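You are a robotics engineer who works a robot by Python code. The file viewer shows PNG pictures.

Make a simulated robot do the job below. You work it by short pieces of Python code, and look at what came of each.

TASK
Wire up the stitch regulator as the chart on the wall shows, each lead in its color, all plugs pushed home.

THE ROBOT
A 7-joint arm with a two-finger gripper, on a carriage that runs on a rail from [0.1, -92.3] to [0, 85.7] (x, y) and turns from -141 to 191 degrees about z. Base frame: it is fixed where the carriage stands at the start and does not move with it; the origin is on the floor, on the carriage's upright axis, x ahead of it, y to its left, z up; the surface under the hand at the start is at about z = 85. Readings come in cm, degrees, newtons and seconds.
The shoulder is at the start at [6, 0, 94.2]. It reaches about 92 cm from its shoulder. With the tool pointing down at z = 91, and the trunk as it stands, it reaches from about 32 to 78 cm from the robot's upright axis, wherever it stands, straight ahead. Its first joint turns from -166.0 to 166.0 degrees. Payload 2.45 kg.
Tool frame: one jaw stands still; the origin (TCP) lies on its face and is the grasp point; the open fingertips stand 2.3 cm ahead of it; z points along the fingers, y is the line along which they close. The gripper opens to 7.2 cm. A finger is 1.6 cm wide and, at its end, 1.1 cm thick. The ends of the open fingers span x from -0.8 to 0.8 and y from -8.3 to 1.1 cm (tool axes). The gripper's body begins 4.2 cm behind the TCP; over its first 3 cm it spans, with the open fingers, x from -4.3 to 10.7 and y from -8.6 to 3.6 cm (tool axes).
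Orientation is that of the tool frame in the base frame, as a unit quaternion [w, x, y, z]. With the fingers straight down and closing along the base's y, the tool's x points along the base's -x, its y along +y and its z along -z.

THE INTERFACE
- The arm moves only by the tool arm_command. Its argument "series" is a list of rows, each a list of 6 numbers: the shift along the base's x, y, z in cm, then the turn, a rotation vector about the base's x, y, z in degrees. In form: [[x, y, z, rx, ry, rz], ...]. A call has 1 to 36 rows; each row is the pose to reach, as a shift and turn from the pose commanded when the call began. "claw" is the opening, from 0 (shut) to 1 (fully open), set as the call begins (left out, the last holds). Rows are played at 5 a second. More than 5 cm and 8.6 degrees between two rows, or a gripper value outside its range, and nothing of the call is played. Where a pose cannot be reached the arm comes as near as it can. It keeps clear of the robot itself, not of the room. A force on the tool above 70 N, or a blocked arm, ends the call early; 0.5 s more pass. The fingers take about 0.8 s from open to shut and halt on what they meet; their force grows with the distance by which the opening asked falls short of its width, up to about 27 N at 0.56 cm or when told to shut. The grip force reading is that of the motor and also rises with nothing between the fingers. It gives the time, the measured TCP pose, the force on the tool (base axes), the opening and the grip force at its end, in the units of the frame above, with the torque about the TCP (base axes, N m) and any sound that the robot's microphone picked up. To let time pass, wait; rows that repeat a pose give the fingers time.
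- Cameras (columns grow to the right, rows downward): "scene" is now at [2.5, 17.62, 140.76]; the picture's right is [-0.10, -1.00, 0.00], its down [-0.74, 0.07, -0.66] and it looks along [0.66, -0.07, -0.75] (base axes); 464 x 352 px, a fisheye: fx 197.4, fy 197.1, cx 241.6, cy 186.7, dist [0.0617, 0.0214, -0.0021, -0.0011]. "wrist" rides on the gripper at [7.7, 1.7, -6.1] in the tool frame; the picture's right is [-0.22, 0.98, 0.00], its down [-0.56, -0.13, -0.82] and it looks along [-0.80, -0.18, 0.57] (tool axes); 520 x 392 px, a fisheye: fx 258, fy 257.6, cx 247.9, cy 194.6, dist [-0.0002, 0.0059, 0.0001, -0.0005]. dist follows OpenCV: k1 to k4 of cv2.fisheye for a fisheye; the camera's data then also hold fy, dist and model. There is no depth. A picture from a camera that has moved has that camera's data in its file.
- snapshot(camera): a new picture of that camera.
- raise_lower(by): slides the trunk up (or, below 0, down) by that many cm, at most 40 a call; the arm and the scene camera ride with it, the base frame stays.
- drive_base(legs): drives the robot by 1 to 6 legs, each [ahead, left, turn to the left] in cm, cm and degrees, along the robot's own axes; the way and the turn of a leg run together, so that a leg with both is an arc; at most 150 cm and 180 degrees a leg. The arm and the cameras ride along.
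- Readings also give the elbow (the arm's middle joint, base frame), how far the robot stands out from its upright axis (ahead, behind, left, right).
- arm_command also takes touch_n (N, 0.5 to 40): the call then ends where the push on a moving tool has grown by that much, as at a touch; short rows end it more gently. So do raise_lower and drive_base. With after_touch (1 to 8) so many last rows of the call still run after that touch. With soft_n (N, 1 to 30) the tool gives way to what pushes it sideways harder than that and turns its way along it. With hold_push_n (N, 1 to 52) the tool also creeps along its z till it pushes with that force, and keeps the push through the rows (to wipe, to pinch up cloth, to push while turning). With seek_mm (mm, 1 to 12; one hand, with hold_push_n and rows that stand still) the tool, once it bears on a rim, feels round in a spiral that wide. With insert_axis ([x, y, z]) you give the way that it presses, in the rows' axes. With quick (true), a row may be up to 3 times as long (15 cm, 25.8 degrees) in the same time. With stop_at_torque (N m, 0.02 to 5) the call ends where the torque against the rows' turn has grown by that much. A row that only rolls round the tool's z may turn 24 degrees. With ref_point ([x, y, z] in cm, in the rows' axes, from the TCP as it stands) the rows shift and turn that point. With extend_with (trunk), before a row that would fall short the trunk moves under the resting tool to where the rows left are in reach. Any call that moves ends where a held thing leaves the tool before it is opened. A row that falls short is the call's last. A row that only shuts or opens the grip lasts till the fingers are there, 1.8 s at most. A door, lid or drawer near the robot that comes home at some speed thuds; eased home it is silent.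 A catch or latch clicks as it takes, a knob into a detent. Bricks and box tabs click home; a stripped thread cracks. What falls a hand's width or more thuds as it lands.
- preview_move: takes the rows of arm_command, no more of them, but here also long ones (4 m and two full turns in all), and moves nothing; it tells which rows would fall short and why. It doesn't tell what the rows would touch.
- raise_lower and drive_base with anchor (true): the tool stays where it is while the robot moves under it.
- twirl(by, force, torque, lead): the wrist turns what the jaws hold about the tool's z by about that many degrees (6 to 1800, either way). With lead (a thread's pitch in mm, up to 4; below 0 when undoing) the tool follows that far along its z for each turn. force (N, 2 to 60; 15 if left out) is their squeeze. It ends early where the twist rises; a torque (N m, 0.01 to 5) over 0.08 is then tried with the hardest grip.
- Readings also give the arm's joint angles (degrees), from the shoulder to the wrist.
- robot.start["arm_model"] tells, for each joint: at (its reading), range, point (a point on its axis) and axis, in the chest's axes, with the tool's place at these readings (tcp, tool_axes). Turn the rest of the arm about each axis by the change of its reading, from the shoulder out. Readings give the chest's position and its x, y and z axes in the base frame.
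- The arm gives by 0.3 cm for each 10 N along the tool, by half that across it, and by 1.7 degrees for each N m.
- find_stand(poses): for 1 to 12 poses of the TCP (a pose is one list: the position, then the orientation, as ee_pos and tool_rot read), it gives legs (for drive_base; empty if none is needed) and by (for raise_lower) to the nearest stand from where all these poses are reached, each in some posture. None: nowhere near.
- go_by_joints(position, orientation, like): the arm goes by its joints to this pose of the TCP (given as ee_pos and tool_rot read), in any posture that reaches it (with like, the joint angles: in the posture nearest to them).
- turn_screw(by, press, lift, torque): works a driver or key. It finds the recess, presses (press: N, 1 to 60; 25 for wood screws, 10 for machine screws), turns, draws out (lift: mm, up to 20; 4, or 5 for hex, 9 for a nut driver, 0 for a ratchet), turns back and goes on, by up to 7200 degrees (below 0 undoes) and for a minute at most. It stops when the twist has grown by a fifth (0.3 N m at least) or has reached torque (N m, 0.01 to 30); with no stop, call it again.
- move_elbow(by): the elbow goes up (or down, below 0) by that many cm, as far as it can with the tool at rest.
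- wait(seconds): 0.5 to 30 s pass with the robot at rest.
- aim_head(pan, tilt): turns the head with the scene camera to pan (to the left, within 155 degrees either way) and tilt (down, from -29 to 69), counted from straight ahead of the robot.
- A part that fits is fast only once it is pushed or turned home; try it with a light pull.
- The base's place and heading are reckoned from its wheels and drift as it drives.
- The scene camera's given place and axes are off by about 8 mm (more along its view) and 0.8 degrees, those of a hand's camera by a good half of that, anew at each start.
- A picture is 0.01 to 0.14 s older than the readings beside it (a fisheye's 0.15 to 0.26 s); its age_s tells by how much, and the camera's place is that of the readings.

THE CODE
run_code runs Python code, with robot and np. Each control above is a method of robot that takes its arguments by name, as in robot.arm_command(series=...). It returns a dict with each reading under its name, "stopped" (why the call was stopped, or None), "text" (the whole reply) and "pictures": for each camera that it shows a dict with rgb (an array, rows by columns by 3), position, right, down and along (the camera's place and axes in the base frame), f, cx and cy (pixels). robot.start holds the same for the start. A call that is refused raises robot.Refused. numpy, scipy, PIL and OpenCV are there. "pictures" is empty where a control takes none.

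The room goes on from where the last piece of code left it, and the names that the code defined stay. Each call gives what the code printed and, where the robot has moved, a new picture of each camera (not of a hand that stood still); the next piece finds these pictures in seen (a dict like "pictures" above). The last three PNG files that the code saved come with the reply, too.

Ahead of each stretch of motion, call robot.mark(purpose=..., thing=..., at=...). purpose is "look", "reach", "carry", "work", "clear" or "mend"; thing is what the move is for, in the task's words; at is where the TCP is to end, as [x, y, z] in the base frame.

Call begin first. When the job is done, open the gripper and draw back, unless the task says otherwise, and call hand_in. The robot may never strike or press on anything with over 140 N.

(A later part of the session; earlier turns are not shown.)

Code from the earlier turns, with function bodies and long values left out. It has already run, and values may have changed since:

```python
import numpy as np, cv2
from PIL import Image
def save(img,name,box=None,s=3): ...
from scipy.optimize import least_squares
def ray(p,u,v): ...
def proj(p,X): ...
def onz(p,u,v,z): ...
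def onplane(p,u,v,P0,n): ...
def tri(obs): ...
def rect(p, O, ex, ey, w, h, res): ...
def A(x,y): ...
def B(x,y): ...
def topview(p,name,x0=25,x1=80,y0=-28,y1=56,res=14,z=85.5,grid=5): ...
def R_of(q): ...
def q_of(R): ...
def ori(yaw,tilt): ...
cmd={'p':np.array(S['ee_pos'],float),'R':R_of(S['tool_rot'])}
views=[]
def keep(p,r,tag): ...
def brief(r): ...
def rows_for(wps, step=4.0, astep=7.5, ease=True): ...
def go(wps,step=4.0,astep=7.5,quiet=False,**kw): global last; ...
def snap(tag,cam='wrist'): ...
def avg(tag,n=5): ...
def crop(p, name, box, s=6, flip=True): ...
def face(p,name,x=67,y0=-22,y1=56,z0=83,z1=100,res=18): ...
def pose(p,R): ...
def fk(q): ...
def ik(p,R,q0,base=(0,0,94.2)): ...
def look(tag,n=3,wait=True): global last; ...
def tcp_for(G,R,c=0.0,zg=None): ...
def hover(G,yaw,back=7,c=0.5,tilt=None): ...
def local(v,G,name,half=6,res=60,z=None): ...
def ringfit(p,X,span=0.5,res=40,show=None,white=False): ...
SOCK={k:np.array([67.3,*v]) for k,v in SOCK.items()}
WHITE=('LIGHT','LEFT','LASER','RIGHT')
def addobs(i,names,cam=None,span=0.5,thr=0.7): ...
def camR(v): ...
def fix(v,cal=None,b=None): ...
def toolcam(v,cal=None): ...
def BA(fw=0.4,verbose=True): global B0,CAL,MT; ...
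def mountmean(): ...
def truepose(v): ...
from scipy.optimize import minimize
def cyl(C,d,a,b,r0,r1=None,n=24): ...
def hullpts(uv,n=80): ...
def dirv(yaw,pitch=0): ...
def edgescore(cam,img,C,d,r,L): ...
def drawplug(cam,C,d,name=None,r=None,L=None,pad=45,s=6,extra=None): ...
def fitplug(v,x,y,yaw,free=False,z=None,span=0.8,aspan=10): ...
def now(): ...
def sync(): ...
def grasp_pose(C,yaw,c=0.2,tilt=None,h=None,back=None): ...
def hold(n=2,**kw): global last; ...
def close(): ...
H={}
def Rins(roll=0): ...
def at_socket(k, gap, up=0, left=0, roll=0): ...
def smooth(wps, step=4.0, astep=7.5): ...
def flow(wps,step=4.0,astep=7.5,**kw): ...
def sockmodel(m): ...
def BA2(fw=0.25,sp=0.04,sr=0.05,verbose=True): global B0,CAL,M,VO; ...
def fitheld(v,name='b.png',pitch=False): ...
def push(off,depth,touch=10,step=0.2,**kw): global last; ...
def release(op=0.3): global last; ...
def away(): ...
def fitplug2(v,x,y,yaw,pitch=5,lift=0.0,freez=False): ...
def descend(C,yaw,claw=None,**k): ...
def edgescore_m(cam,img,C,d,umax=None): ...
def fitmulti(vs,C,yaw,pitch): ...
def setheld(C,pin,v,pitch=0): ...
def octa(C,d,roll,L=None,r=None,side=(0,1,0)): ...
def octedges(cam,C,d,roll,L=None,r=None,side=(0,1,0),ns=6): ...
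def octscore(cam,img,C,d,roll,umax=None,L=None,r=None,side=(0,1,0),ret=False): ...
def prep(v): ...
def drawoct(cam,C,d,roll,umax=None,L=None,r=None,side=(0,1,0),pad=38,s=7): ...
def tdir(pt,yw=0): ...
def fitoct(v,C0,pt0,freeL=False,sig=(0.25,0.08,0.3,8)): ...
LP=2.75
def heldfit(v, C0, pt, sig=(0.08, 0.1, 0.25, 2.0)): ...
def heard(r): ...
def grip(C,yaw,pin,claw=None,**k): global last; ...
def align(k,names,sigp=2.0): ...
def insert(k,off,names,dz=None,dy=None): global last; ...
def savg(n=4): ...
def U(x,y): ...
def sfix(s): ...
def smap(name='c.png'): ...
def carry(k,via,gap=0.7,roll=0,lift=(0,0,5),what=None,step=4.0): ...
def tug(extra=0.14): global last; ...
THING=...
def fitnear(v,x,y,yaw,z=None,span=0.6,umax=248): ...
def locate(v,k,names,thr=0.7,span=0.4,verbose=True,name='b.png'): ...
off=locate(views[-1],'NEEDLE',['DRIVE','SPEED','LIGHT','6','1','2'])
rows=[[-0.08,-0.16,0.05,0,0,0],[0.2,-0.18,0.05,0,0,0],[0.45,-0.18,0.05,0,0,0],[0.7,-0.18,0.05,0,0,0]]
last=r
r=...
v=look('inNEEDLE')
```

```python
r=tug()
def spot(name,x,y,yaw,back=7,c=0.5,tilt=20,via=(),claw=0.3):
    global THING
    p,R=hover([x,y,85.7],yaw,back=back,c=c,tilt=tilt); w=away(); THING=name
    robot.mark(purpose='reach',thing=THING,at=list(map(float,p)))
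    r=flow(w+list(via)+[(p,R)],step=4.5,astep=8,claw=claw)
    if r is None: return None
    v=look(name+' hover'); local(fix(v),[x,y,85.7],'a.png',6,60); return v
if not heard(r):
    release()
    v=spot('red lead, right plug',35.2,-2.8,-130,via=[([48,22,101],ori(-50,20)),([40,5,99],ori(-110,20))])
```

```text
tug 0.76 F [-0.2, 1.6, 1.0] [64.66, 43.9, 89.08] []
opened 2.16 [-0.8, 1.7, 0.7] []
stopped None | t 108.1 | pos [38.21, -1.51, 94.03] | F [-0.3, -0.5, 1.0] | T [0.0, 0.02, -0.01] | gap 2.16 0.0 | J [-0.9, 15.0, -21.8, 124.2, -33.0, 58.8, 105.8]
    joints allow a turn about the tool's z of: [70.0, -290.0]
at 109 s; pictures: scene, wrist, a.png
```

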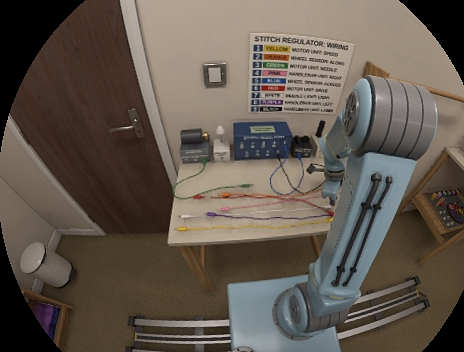

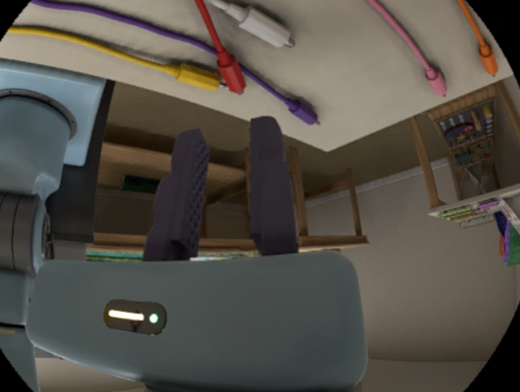

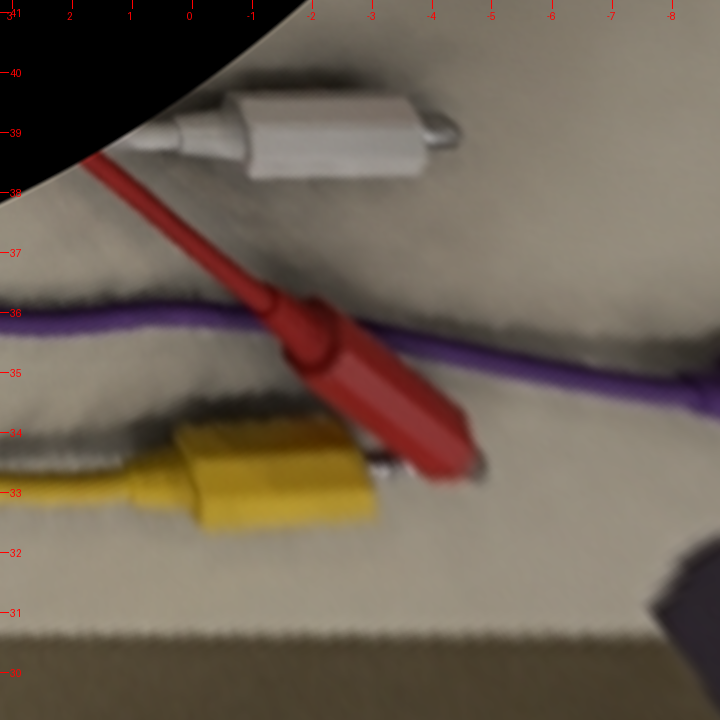

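```python
vh=v
a=fitplug2(v,34.7,-3.0,-130,pitch=-6); Cy,yy,iy=fitplug(v,33.3,-1.4,-87,span=0.4,aspan=7); Cw,yw,iw=fitplug(v,39,-2.2,-90,span=0.4,aspan=7)
Image.fromarray(np.hstack([a[3],iy])).save('b.png')
I=local(fix(v),[35.5,-1.5,85.28],None,4.5,100); I.save('a.png')
crop(v,'c.png',(165,10,275,110),8)
```

```text
[(np.float64(-0.8), np.float64(15.49)), (np.float64(-10.6), np.float64(14.73)), (np.float64(-0.5), np.float64(15.49)), (np.float64(-0.5), np.float64(15.49)), (np.float64(-0.6), np.float64(15.49))]
plug [34.78 -3.   85.71] yaw -128.1 pitch -0.5 score 15.5
plug [33.38 -1.32 85.71] yaw -85.0 r 0.61 L 2.75 score 12.9
plug [38.98 -2.13 85.71] yaw -89.5 r 0.61 L 2.75 score 15.9
at 109 s; pictures: b.png, a.png, c.png
```

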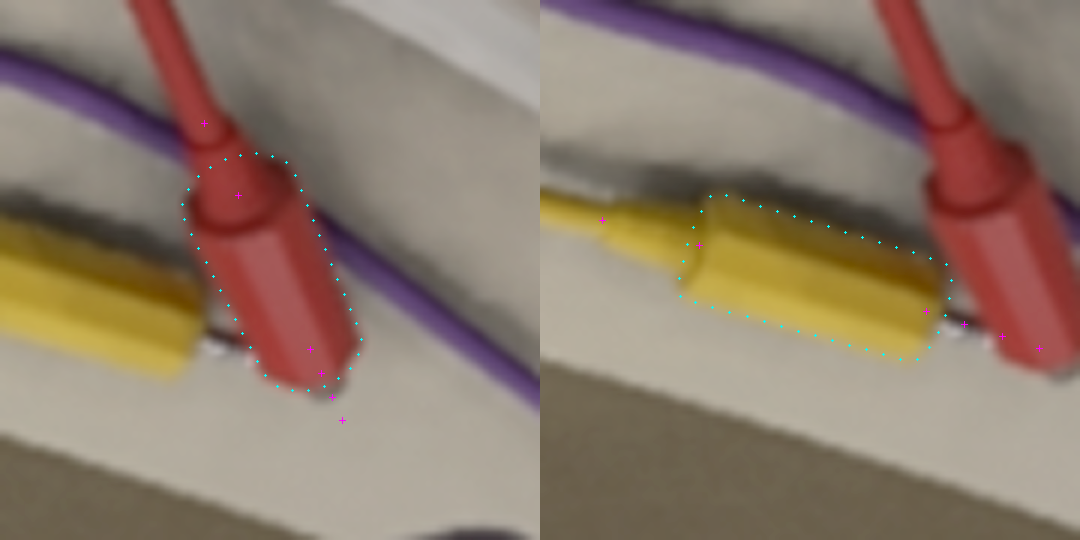

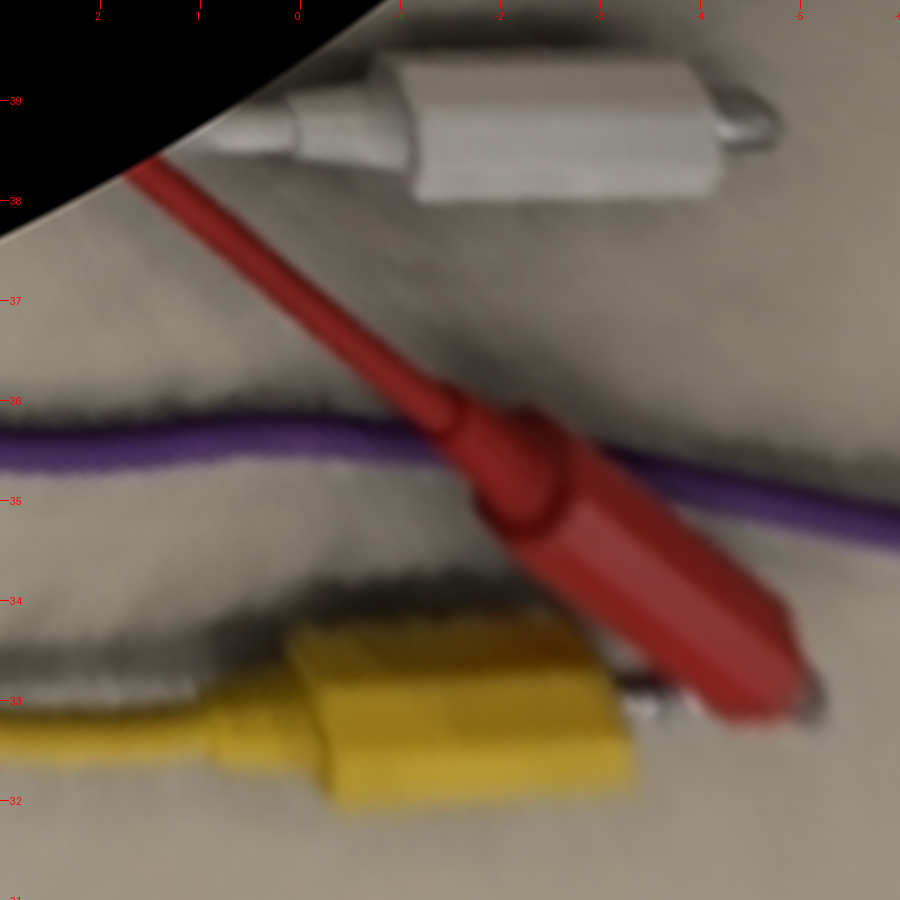

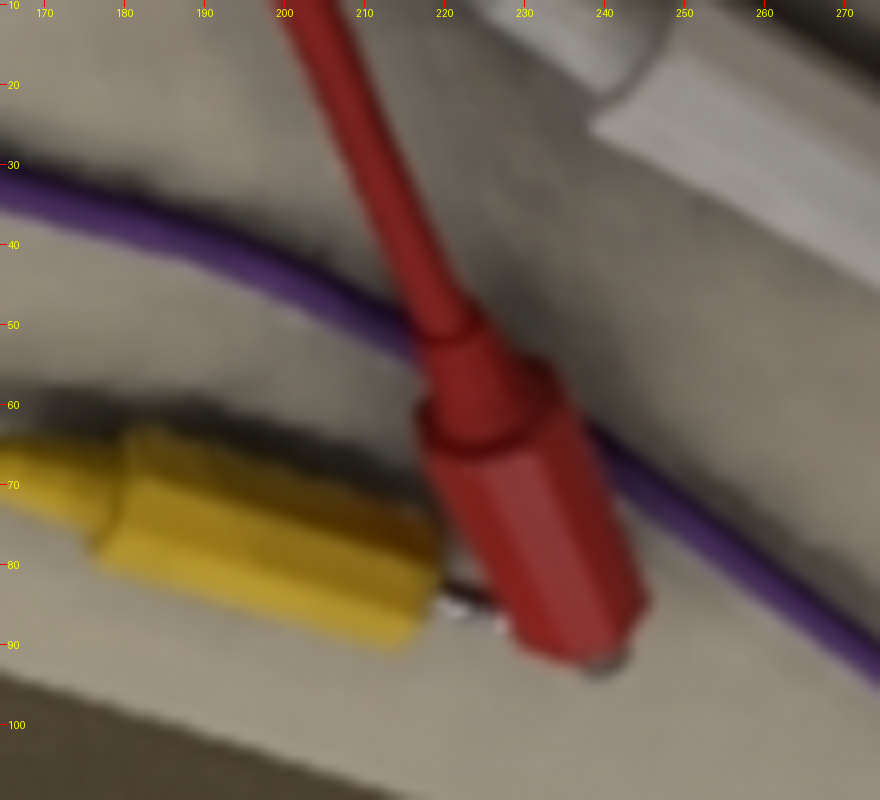

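```python
sync()
p,R=grasp_pose(Cy,-86,c=0.2,tilt=15,h=2.56,back=0.95); z=R.apply([0,0,1])
robot.mark(purpose='reach',thing='yellow plug, in the way of the red one',at=list(map(float,p)))
w=smooth([(p-3.0*z,R),(p-1.3*z,R)],step=2.5,astep=8)
r=go(w+[(p-0.6*z,R),(p-0.15*z,R),(p,R)],4.9,8.5)
if r['stopped'] is None and r['wrist_force'][2]<5:
    pr,Rr=grasp_pose([34.85,-2.9,85.8],-128,c=0.25,tilt=16,h=2.43+0.36)
    robot.mark(purpose='work',thing='yellow plug, eased aside',at=list(map(float,p+[-1.5,-0.6,0])))
    go([(p+[-0.4,0,0],R),(p+[-1.0,-0.3,0],R),(p+[-1.5,-0.6,0],R),(p+[-1.4,-0.6,1.0],R),(p+[-1.0,-0.6,2.2],R)])
    robot.mark(purpose='reach',thing=THING,at=list(map(float,pr-3.2*Rr.apply([0,0,1]))))
    flow([(pr-3.2*Rr.apply([0,0,1]),Rr)],astep=8,claw=0.26)
v=look('redR hover2'); local(fix(v),[35,-2,85.7],'a.png',4.5,90);
```

```text
stopped None | t 110.8 | pos [34.42, 0.41, 87.81] | F [-0.2, -0.4, -1.0] | T [0.0, -0.02, -0.01] | gap 2.16 0.1 | J [3.5, 12.9, -17.8, 142.3, -33.7, 24.6, 85.1]
    joints allow a turn about the tool's z of: [270.0, -280.0]
stopped None | t 112.3 | pos [33.4, -0.29, 89.87] | F [-0.1, 0.1, 0.2] | T [-0.01, 0.04, 0.0] | gap 2.16 0.1 | J [4.7, 8.8, -17.8, 142.1, -33.3, 29.1, 80.2]
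    joints allow a turn about the tool's z of: [280.0, -270.0]
stopped None | t 114.1 | pos [37.02, -1.87, 91.15] | F [-0.5, 0.0, -0.6] | T [0.02, -0.02, -0.02] | gap 1.86 0.0 | J [2.9, 15.8, -20.7, 129.0, -27.5, 48.1, 104.6]
    joints allow a turn about the tool's z of: [230.0, -300.0]
at 115 s; pictures: scene, wrist, a.png
```

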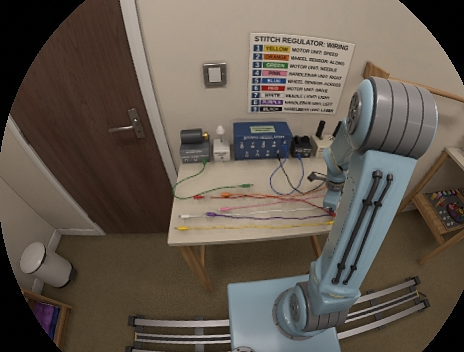

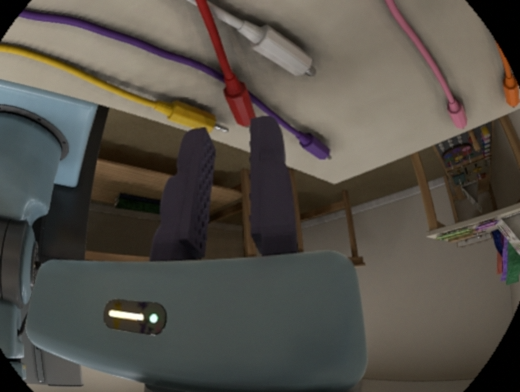

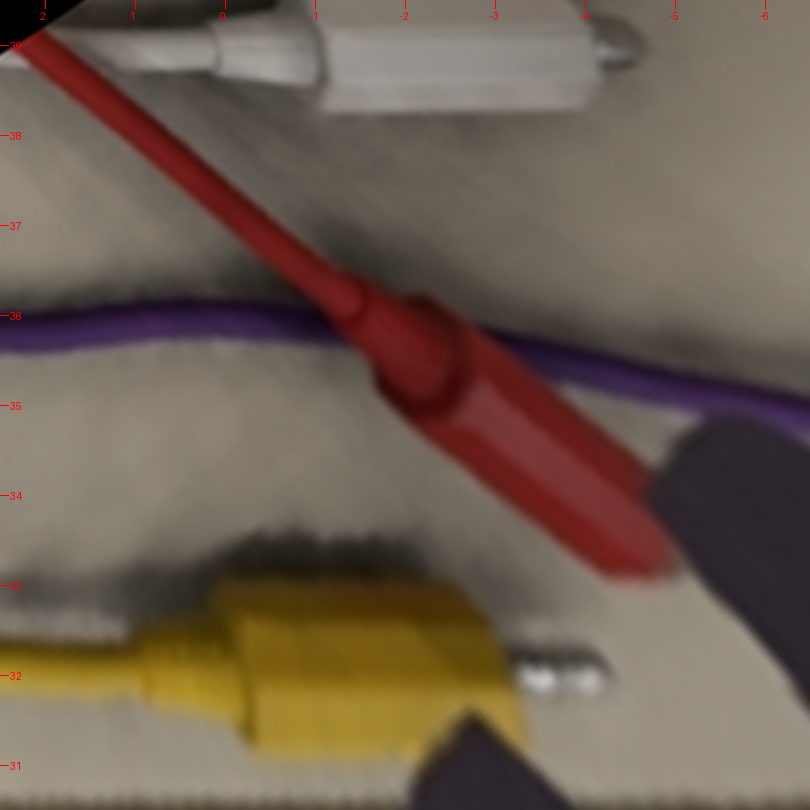

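```python
def fitpose(vs,C,yaw,pitch,umax=None):
    cams=[fix(v) for v in vs]; imgs=[prep(v) for v in vs]; C=np.array(C,float)
    def un(q):
        d=dirv(q[3]*10,q[4]*10); return q[:3],d,q[5]*40,umax,None,None,np.cross([0,0,1],d)
    cost=lambda q:0.03*np.sum(((q[:3]-C)/0.3)**2)-sum(octscore(c,i,*un(q)) for c,i in zip(cams,imgs))
    e=C-cams[-1]['position']; e/=abs(e[2])
    st=sorted([(cost(q),list(q)) for q in [np.r_[C-e*dz+[dx,dy,0],yaw/10,(pitch+dp)/10,ro/40] for dz in(-.15,0,.15) for dx in(-.1,0,.1) for dy in(-.1,0,.1) for dp in(-6,-3,0,3,6) for ro in(0,15,30)]])[:6]
    rs=sorted([minimize(cost,q,method='Nelder-Mead',options=dict(xatol=3e-3,fatol=1e-3,initial_simplex=np.vstack([q,q+0.06*np.eye(6)]))) for _,q in st],key=lambda s:s.fun)
    for s in rs[:4]: print('pose',s.x[:3].round(2),(s.x[3:5]*10).round(1),round(-s.fun,2))
    q=rs[0].x; return q[:3],q[3]*10,q[4]*10,np.hstack([drawoct(c,*un(q)) for c in cams])
m=fitpose([vh,v],[34.85,-2.9,85.8],-128,-4); Image.fromarray(m[3]).save('a.png')
```

```text
pose [35.   -2.9  85.98] [-129.5   -3. ] 18.57
pose [35.01 -2.9  85.98] [-128.8   -2.3] 18.5
pose [34.88 -3.01 85.85] [-128.9   -1.8] 18.44
pose [34.75 -3.1  85.71] [-129.2   -1.5] 18.3
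at 115 s; pictures: a.png
```

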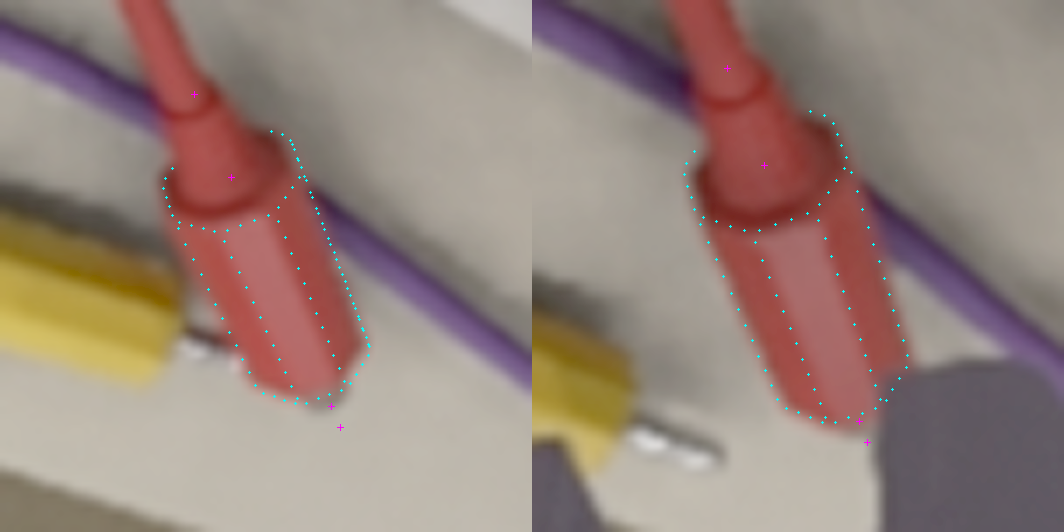

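```python
C=np.array([34.9,-2.97,85.85]); yaw=-129
sync(); p,R=grasp_pose(C,yaw,c=0.28,tilt=16,h=2.43+0.25); z=R.apply([0,0,1])
robot.mark(purpose='reach',thing=THING,at=list(map(float,p)))
r=go([(p-1.8*z,R),(p-0.7*z,R),(p-0.15*z,R),(p,R)])
if r['stopped'] is None and r['wrist_force'][2]<6:
    r=robot.arm_command(series=[[0,0,0,0,0,0]],claw=0.0); last=r; brief(r)
    vv=dict(robot.snapshot(camera='wrist')['pictures']['wrist']); setheld(C,1.0,vv,-4); sync()
    p0,R_=cmd['p'].copy(),cmd['R']
    robot.mark(purpose='carry',thing='red lead to regulator socket 6',at=list(map(float,at_socket('6',0.7)[0])))
    go([(p0+[0,0,0.4],R_),(p0+[0.2,0.2,1.4],R_),(p0+[0.6,0.6,3],R_)])
v=look('redR lifted'); brief(last)
def heldfit(v,C0,pt,sigp=2.0,sigz=0.25,y=-0.57):
    tc=toolcam(v); img=prep(v); C0=np.array(C0,float); C0[1]=y; e=C0-tc['position']; e/=np.linalg.norm(e)
    b=np.cross(e,[0,1,0]); b/=np.linalg.norm(b)
    un=lambda q:(C0+q[0]*np.array([0,1,0])+q[1]*b,tdir(pt+q[2]*20),q[3]*40,248.3)
    cost=lambda q:0.06*((q[0]/0.02)**2+(q[1]/sigz)**2+(q[2]*20/sigp)**2)-octscore(tc,img,*un(q))
    st=sorted([(cost(q),list(q)) for q in [np.array([0,dz,dp/20,ro/40]) for dz in np.arange(-.3,.31,.04) for dp in(-sigp,0,sigp) for ro in range(-20,23,6)]])[:4]
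    rs=[minimize(cost,q,method='Nelder-Mead',options=dict(xatol=3e-3,fatol=1e-3,initial_simplex=np.vstack([q,q+0.03*np.eye(4)]))) for _,q in st]
    s=min(rs,key=lambda s:s.fun); C,d,ro,um=un(s.x)
    print('held C',C.round(2),'shift',s.x[:2].round(2),'pitch',round(pt+s.x[2]*20,1),'roll',round(ro,1),'score',round(-s.fun,2))
    return C,d,drawoct(tc,C,d,ro,um)
Ch,d,im=heldfit(v,H['C'],20,sigp=5); Image.fromarray(im).save('a.png')
```

```text
stopped None | t 115.8 | pos [36.33, -2.86, 87.76] | F [0.3, 0.9, 0.9] | T [0.05, -0.01, -0.02] | gap 1.86 0.1 | J [4.5, 20.1, -21.2, 131.2, -25.2, 40.9, 106.4]
    joints allow a turn about the tool's z of: [230.0, -310.0]
stopped None | t 116.3 | pos [36.33, -2.86, 87.76] | F [0.0, 1.0, -0.1] | T [-0.02, 0.0, -0.01] | gap 1.17 26.9 | J [4.5, 20.1, -21.2, 131.2, -25.2, 40.9, 106.4]
    mean force: [-0.09, 0.44, 0.11]
    joints allow a turn about the tool's z of: [230.0, -310.0]
held [-0.44 -0.55  2.08] [-0.939  0.     0.343]
stopped None | t 117.4 | pos [36.81, -2.14, 90.72] | F [-0.1, 0.4, 0.0] | T [0.02, 0.03, -0.01] | gap 1.17 26.7 | J [2.9, 16.4, -21.4, 129.0, -27.1, 48.0, 104.5]
    joints allow a turn about the tool's z of: [230.0, -300.0]
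stopped None | t 117.9 | pos [36.79, -2.15, 90.73] | F [0.2, -0.3, 0.2] | T [-0.01, 0.03, 0.0] | gap 1.17 26.4 | J [2.9, 16.4, -21.4, 129.0, -27.1, 48.0, 104.5]
    mean force: [-0.01, -0.34, -0.29]
held C [-0.47 -0.61  2.05] shift [-0.04  0.05] pitch 17.4 roll -13.0 score 8.33
at 118 s; pictures: scene, wrist, a.png
```

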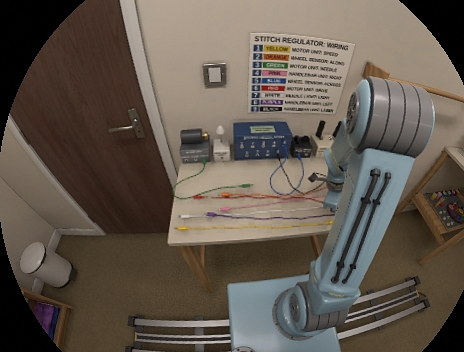

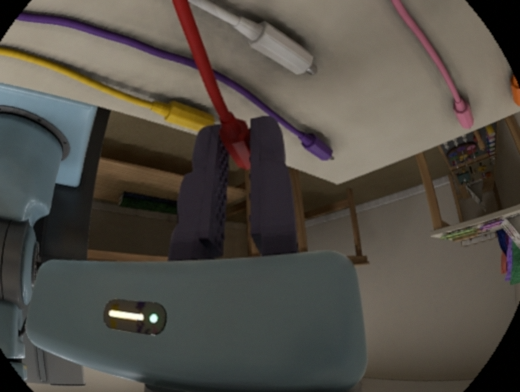

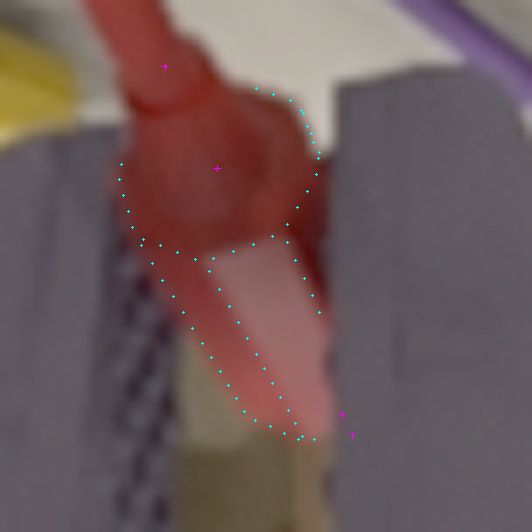

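```python
H.update(C=np.array([Ch[0],-0.58,Ch[2]]),d=tdir(17.8),pin=1.0); sync()
def align(k,names,sigp=0.5):
    v=look('al'+k); pt=np.degrees(np.arcsin(H['d'][2]))
    C,d,im=heldfit(v,H['C'],pt,sigp=sigp,sigz=0.12); H.update(C=C,d=d); Image.fromarray(im).save('a.png')
    return locate(v,k,names)
if carry('6',[([49,5,100],ori(-70,18)),([57,17,99],ori(-15,18))],lift=(1.5,1,5)):
    off=align('6',['7','8','1','2','3','LIGHT'],sigp=1.5); smap()
```

```text
stopped None | t 122.6 | pos [62.99, 25.45, 89.6] | F [0.8, 0.9, 0.7] | T [0.01, -0.03, 0.0] | gap 1.17 26.6 | J [-3.3, 34.7, 11.8, 98.0, -29.3, 36.8, 18.4]
    joints allow a turn about the tool's z of: [280.0, -210.0]
held C [-0.46 -0.6   2.06] shift [-0.03 -0.02] pitch 19.0 roll -12.6 score 6.66
   7 0.67 [ 0.   -0.07  0.03]
   8 0.98 [0.   0.   0.05]
   1 0.47 [0.   0.07 0.1 ]
   2 0.28 [0.   0.3  0.45]
   3 0.61 [0.   0.   0.07]
   LIGHT 0.94 [0.   0.02 0.13]
shift [-0.01  0.02  0.1 ] res 0.64 tip->socket [0.7  0.14 0.2 ] axis [ 1.    -0.003 -0.019]
at 123 s; pictures: scene, wrist, a.png, b.png, c.png
```

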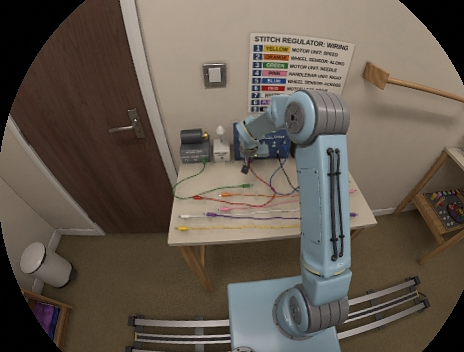

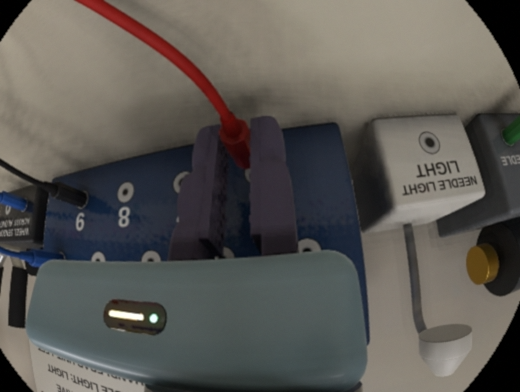

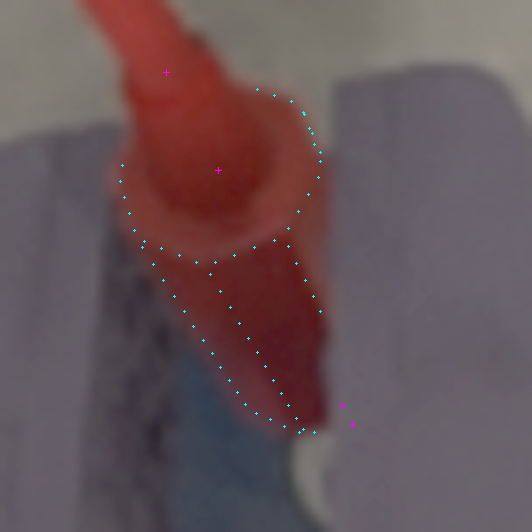

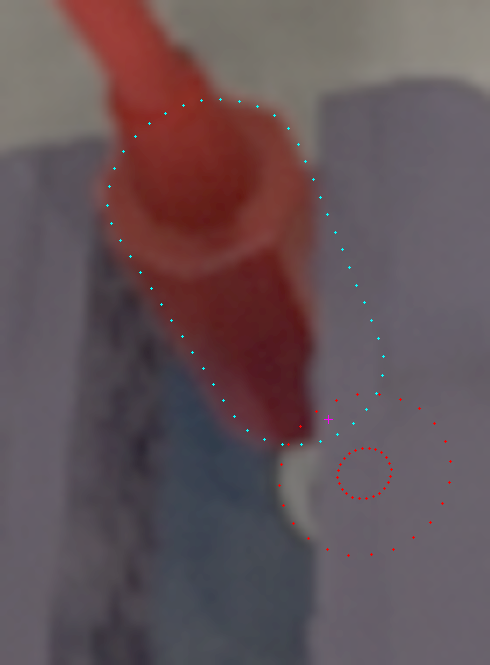

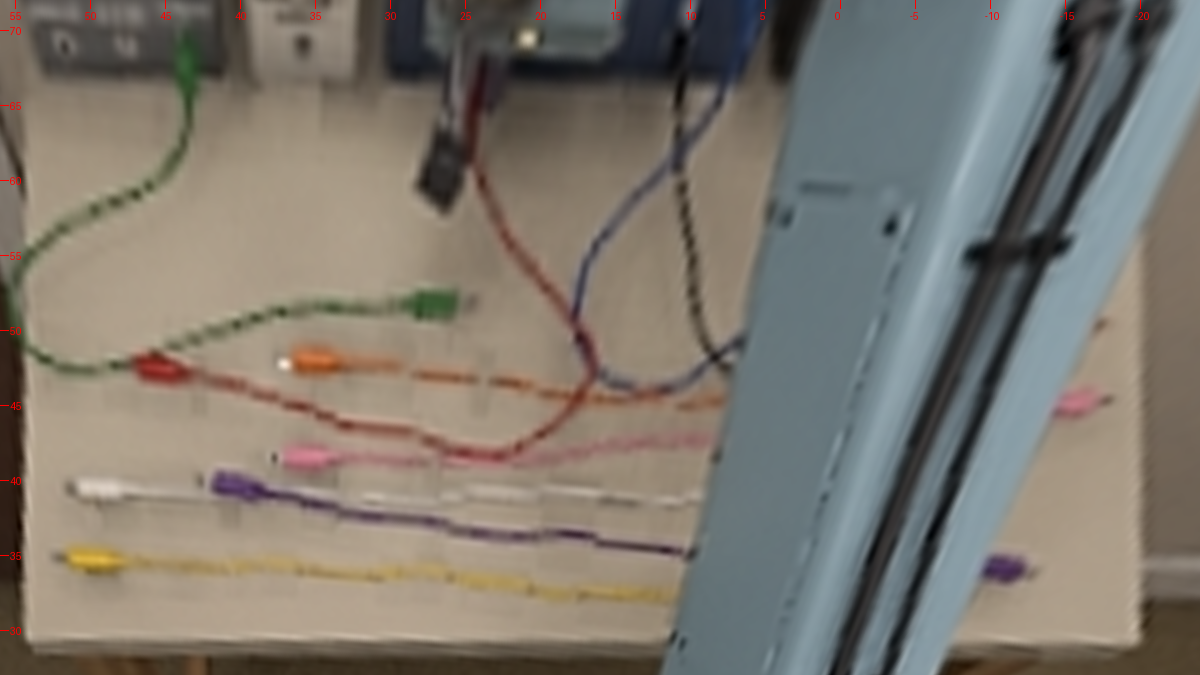

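```python
def insert(k,off,names,dz=None,dy=None):
    global last
    off=np.array(off,float)
    if dz is not None: off[2]=dz
    if dy is not None: off[1]=dy
    robot.mark(purpose='work',thing=THING+' into socket '+k,at=list(map(float,at_socket(k,-H['pin'])[0])))
    r=push(off,off[0]+0.5,touch=7,step=0.3); snapped=bool(heard(r))
    if r['stopped'] is None:
        r=push([0,0,0],H['pin']-0.5+0.5,touch=22,step=0.3); snapped|=bool(heard(r))
    v=look('in'+k); print('mean F',last.get('mean force'),heard(last)); snapped|=bool(heard(last))
    o=locate(v,k,names,verbose=False)
    return snapped,o
ok,o=insert('6',off,['7','8','3','LIGHT'],dz=0.14,dy=0.11)
```

```text
stopped None | t 124.3 | pos [64.18, 25.55, 89.62] | F [-3.2, -2.3, -1.4] | T [-0.02, 0.12, -0.08] | gap 1.17 26.8 | J [-3.4, 36.1, 11.8, 94.9, -29.4, 39.2, 17.1]
    joints allow a turn about the tool's z of: [280.0, -210.0]
stopped None | t 125.4 | pos [64.53, 25.6, 89.49] | F [-24.7, -3.8, -3.0] | T [0.01, -0.64, 0.04] | gap 1.17 26.7 | J [-3.6, 36.6, 11.6, 94.3, -29.6, 38.6, 17.3]
    joints allow a turn about the tool's z of: [250.0, -210.0]
mean F [-23.61, -3.91, -3.3] []
shift [-0.12 -0.02  0.17] res 0.72 tip->socket [-0.94 -0.02  0.08] axis [ 1.    -0.003 -0.01 ]
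at 126 s; pictures: scene, wrist, b.png
```

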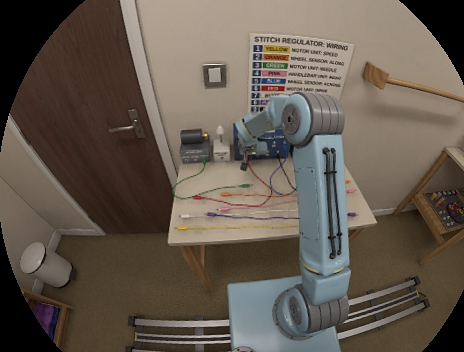

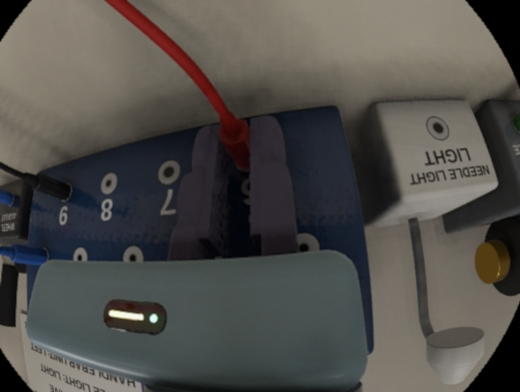

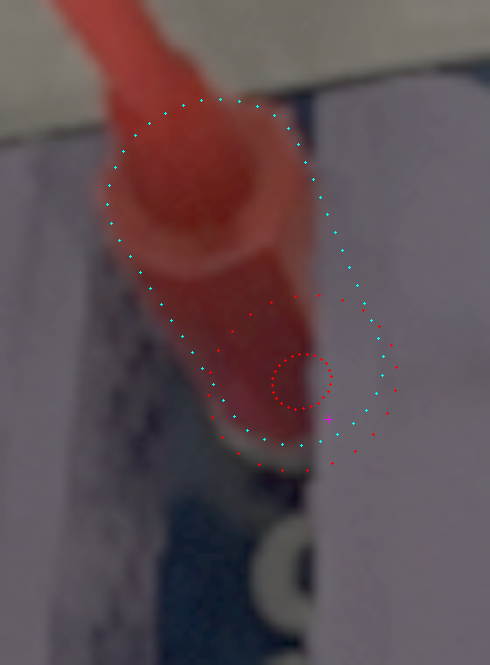

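```python
robot.mark(purpose='mend',thing=THING+' into socket 6',at=list(map(float,now()[0])))
r=robot.arm_command(series=[[-0.4,0,0,0,0,0],[-0.72,0,0,0,0,0]]); last=r; brief(r)
p,R=now(); ref=R.apply(H['C'])
r=robot.arm_command(series=[[0,0,0,0,0,0],[0,0.03,0,0,-2.5,0],[-0.05,0.03,0.0,0,-5,0]],claw=0.22,ref_point=list(map(float,ref))); last=r; brief(r)
r=robot.arm_command(series=[[0,-0.03,0,0,0,0]],claw=0.0); last=r; brief(r)
H['d']=tdir(23); H['C']=H['C']+0.05*H['d']
r=push([0,0,0],0.85,touch=20,step=0.22)
v=look('in6b'); print(last.get('mean force'),last['wrist_torque']); o=locate(v,'6',['7','8','LIGHT'],verbose=False)
```

```text
stopped None | t 126.6 | pos [64.54, 25.58, 89.49] | F [2.6, -0.4, -2.6] | T [0.08, -0.16, 0.02] | gap 1.17 27.2 | J [-3.5, 36.3, 11.6, 94.7, -29.5, 38.2, 17.3]
    joints allow a turn about the tool's z of: [280.0, -210.0]
stopped None | t 127.7 | pos [64.28, 25.7, 89.39] | F [-0.6, 0.6, 0.8] | T [0.0, -0.02, 0.03] | gap 1.55 0.0 | J [-5.3, 34.9, 9.3, 98.4, -29.9, 30.8, 22.3]
    joints allow a turn about the tool's z of: [240.0, -220.0]
stopped None | t 128.5 | pos [64.24, 25.66, 89.4] | F [-2.4, 0.0, -0.2] | T [-0.01, 0.06, -0.04] | gap 1.17 26.7 | J [-5.4, 34.8, 9.0, 98.7, -30.0, 30.1, 22.8]
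    joints allow a turn about the tool's z of: [240.0, -220.0]
stopped None | t 129.5 | pos [64.56, 25.56, 89.44] | F [-19.0, -1.3, 1.0] | T [-0.03, 0.32, -0.12] | gap 1.17 27.0 | J [-5.2, 35.4, 9.3, 97.3, -29.9, 31.9, 21.9]
    joints allow a turn about the tool's z of: [240.0, -220.0]
    heard: snap
[-17.76, -1.56, 0.09] [-0.01, 0.27, -0.11]
shift [ 0.01 -0.03  0.01] res 0.91 tip->socket [-1.08 -0.01  0.04] axis [ 1.    -0.008 -0.014]
at 130 s; pictures: scene, wrist, b.png
```

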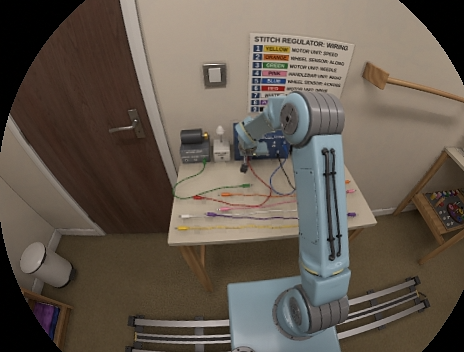

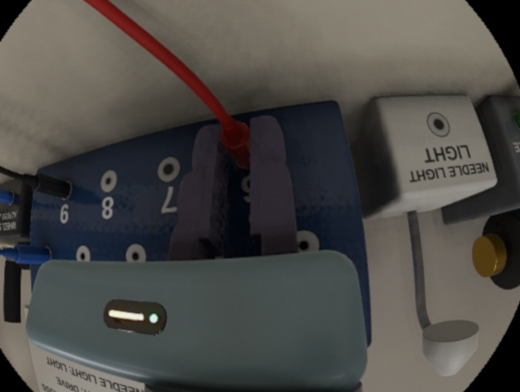

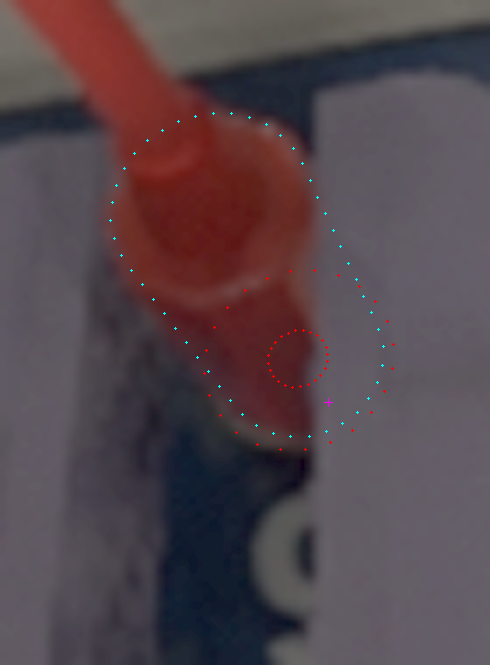

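```python
r=tug(0.2)
if not heard(r):
    release()
    v=spot('purple lead, left plug',39.7,40.4,78,tilt=22,via=[([50,30,99],ori(35,22))])
    C,yaw,im=fitplug(v,39.7,40.4,78,span=0.6,aspan=7); Image.fromarray(im).save('b.png')
```

```text
tug 0.82 F [3.6, 1.3, -1.1] [64.53, 25.53, 89.4] []
opened 2.16 [0.5, 1.2, 0.3] []
stopped None | t 134.4 | pos [38.06, 37.59, 94.01] | F [0.0, -0.4, -0.3] | T [0.0, -0.01, 0.0] | gap 2.16 0.1 | J [22.1, 18.0, 58.7, 130.0, -7.7, 28.7, -51.5]
    joints allow a turn about the tool's z of: [260.0, -170.0]
plug [39.42 40.67 85.71] yaw 79.5 r 0.61 L 2.75 score 16.8
at 135 s; pictures: scene, wrist, a.png, b.png
```

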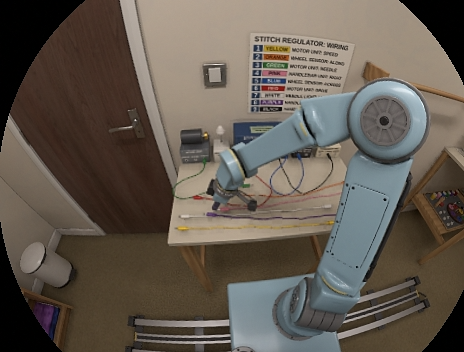

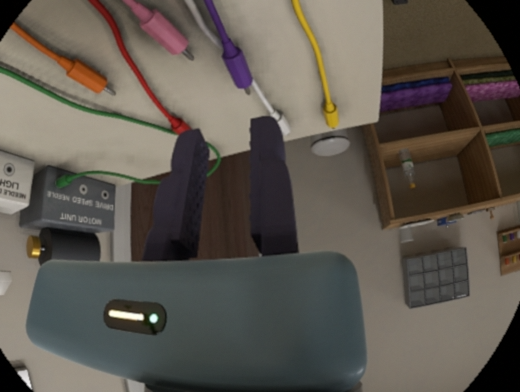

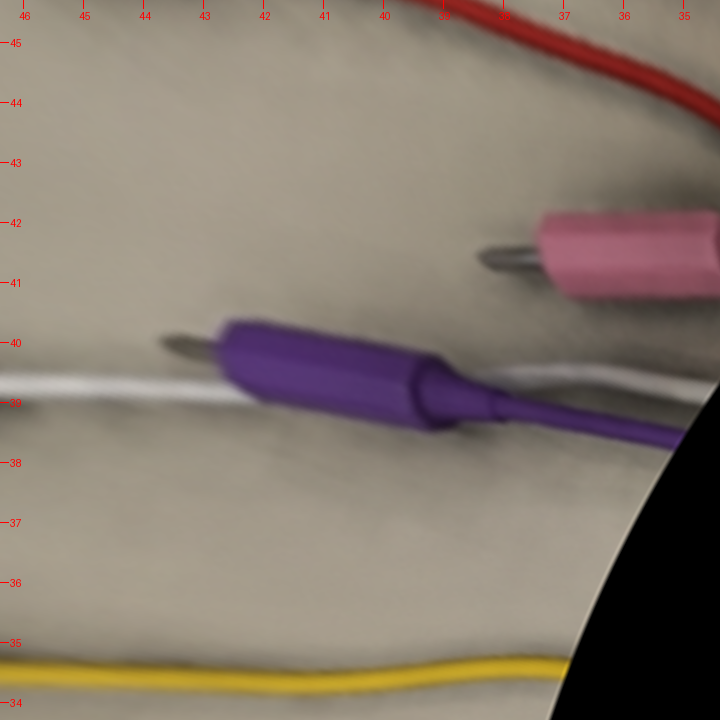

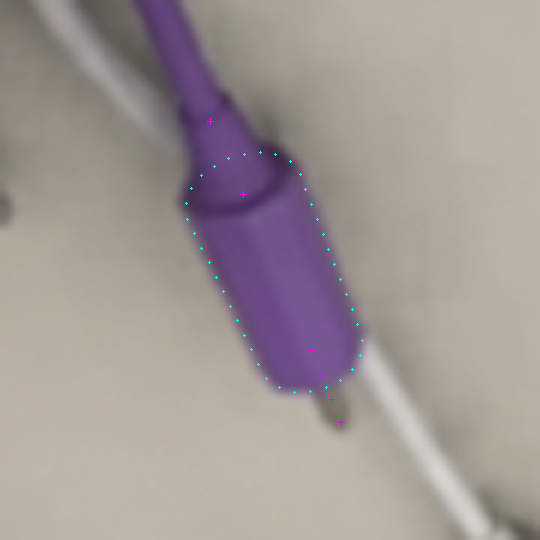

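```python
vh=v
m=fitpose([vh],[39.4,40.4,86.0],79.5,2); Image.fromarray(m[3]).save('a.png')
side=[w for w in views if w['tag'] in('greenL hover','greenL swept','blackL hover')]
Image.fromarray(np.hstack([drawoct(fix(w),m[0],dirv(m[1],m[2]),0,side=(1,0,0),pad=25,s=9) for w in side[1:]])).save('b.png')
```

```text
pose [39.35 40.44 85.86] [80.6  5.5] 9.92
pose [39.3  40.31 85.97] [80.6  4.7] 9.92
pose [39.31 40.33 85.95] [80.5  4.7] 9.91
pose [39.37 40.47 85.83] [80.9  5.9] 9.9
at 135 s; pictures: a.png, b.png
```

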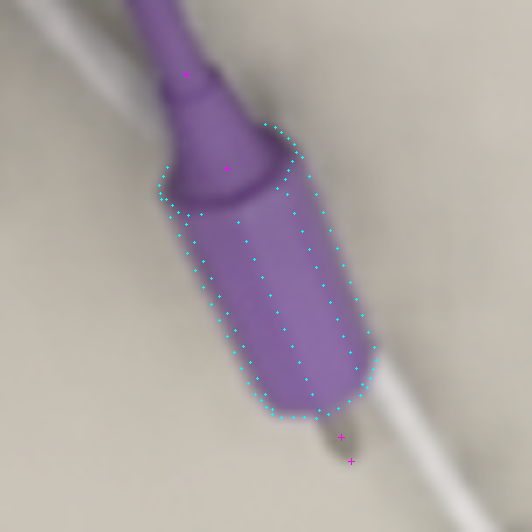

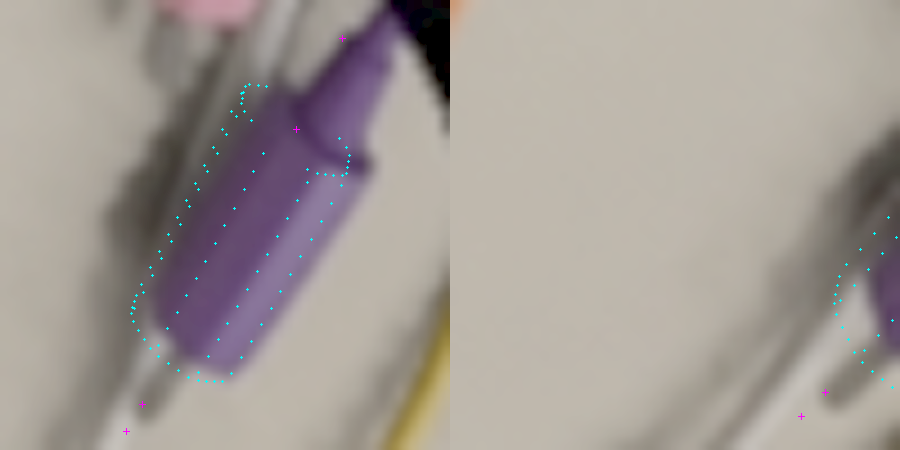

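```python
m=fitpose([side[1],vh],[39.28,40.25,86.05],80,2); Image.fromarray(m[3]).save('a.png')
```

```text
pose [39.27 40.23 86.03] [80.4  3.9] 19.2
pose [39.27 40.22 86.02] [80.3  3.6] 19.2
pose [39.28 40.23 86.02] [80.4  3.8] 19.19
pose [39.28 40.24 86.02] [80.7  3.9] 19.17
at 135 s; pictures: a.png
```

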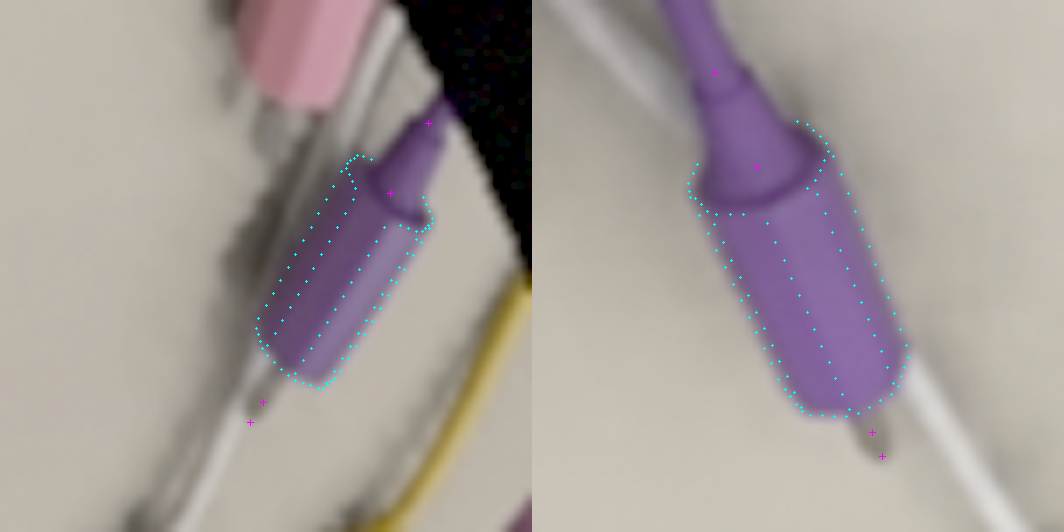

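```python
def pick(C,yaw,pin,pitch=0,claw=None,tilt=20,lift=(0,0,3),**k):
    global last
    sync(); p,R=grasp_pose(C,yaw,tilt=tilt,**k); z=R.apply([0,0,1])
    robot.mark(purpose='reach',thing=THING,at=list(map(float,p)))
    kw={} if claw is None else {'claw':claw}
    r=go([(p-3*z,R),(p-1.2*z,R),(p-0.4*z,R),(p-0.1*z,R),(p,R)],step=2.5,**kw)
    if r['stopped'] or r['wrist_force'][2]>6.5: print('CHECK: force on the way down'); return False
    r=robot.arm_command(series=[[0,0,0,0,0,0]],claw=0.0); last=r; print('closed',r['finger_gap'],r['grasp_force'],r['wrist_force'])
    vv=dict(robot.snapshot(camera='wrist')['pictures']['wrist']); setheld(C,pin,vv,pitch); sync()
    return 1.08<r['finger_gap']<1.25
if pick(np.array([39.28,40.23,86.02]),80.4,1.4,pitch=2.5,tilt=24,h=2.43+0.3,c=0.25,back=0.5):
    if carry('8',[([42,22,97],ori(35,22)),([53,14,98],ori(0,22))],lift=(0,-1,5)):
        off=align('8',['7','2','3','4','1','ALONG'],sigp=2.5); smap()
```

```text
stopped None | t 136.2 | pos [38.23, 38.79, 87.88] | F [0.3, 0.7, 0.1] | T [-0.02, 0.03, -0.01] | gap 2.16 0.1 | J [11.2, 26.1, 48.3, 133.2, -10.4, 14.6, -46.3]
    joints allow a turn about the tool's z of: [300.0, -180.0]
closed 1.17 26.4 [-0.2, 0.1, 1.1]
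held [-0.51 -0.55  2.36] [-0.93   0.     0.369]
stopped None | t 140.9 | pos [62.34, 16.18, 89.78] | F [0.0, -0.6, -0.2] | T [-0.02, 0.0, -0.03] | gap 1.17 26.8 | J [12.5, 32.4, 19.7, 104.1, -35.3, 29.7, 18.2]
    joints allow a turn about the tool's z of: [250.0, -210.0]
held C [-0.54 -0.59  2.33] shift [-0.02  0.04] pitch 20.5 roll 6.6 score 5.79
   7 0.89 [ 0.   -0.1   0.07]
   2 0.96 [ 0.   -0.1   0.08]
   3 0.8 [ 0.   -0.05  0.07]
   4 0.47 [0.   0.   0.08]
   1 0.97 [ 0.   -0.12  0.08]
   ALONG 0.96 [ 0.   -0.07  0.08]
shift [ 0.03 -0.09  0.07] res 0.69 tip->socket [ 0.6   0.27 -0.1 ] axis [ 1.    -0.003  0.021]
at 141 s; pictures: scene, wrist, a.png, b.png, c.png
```

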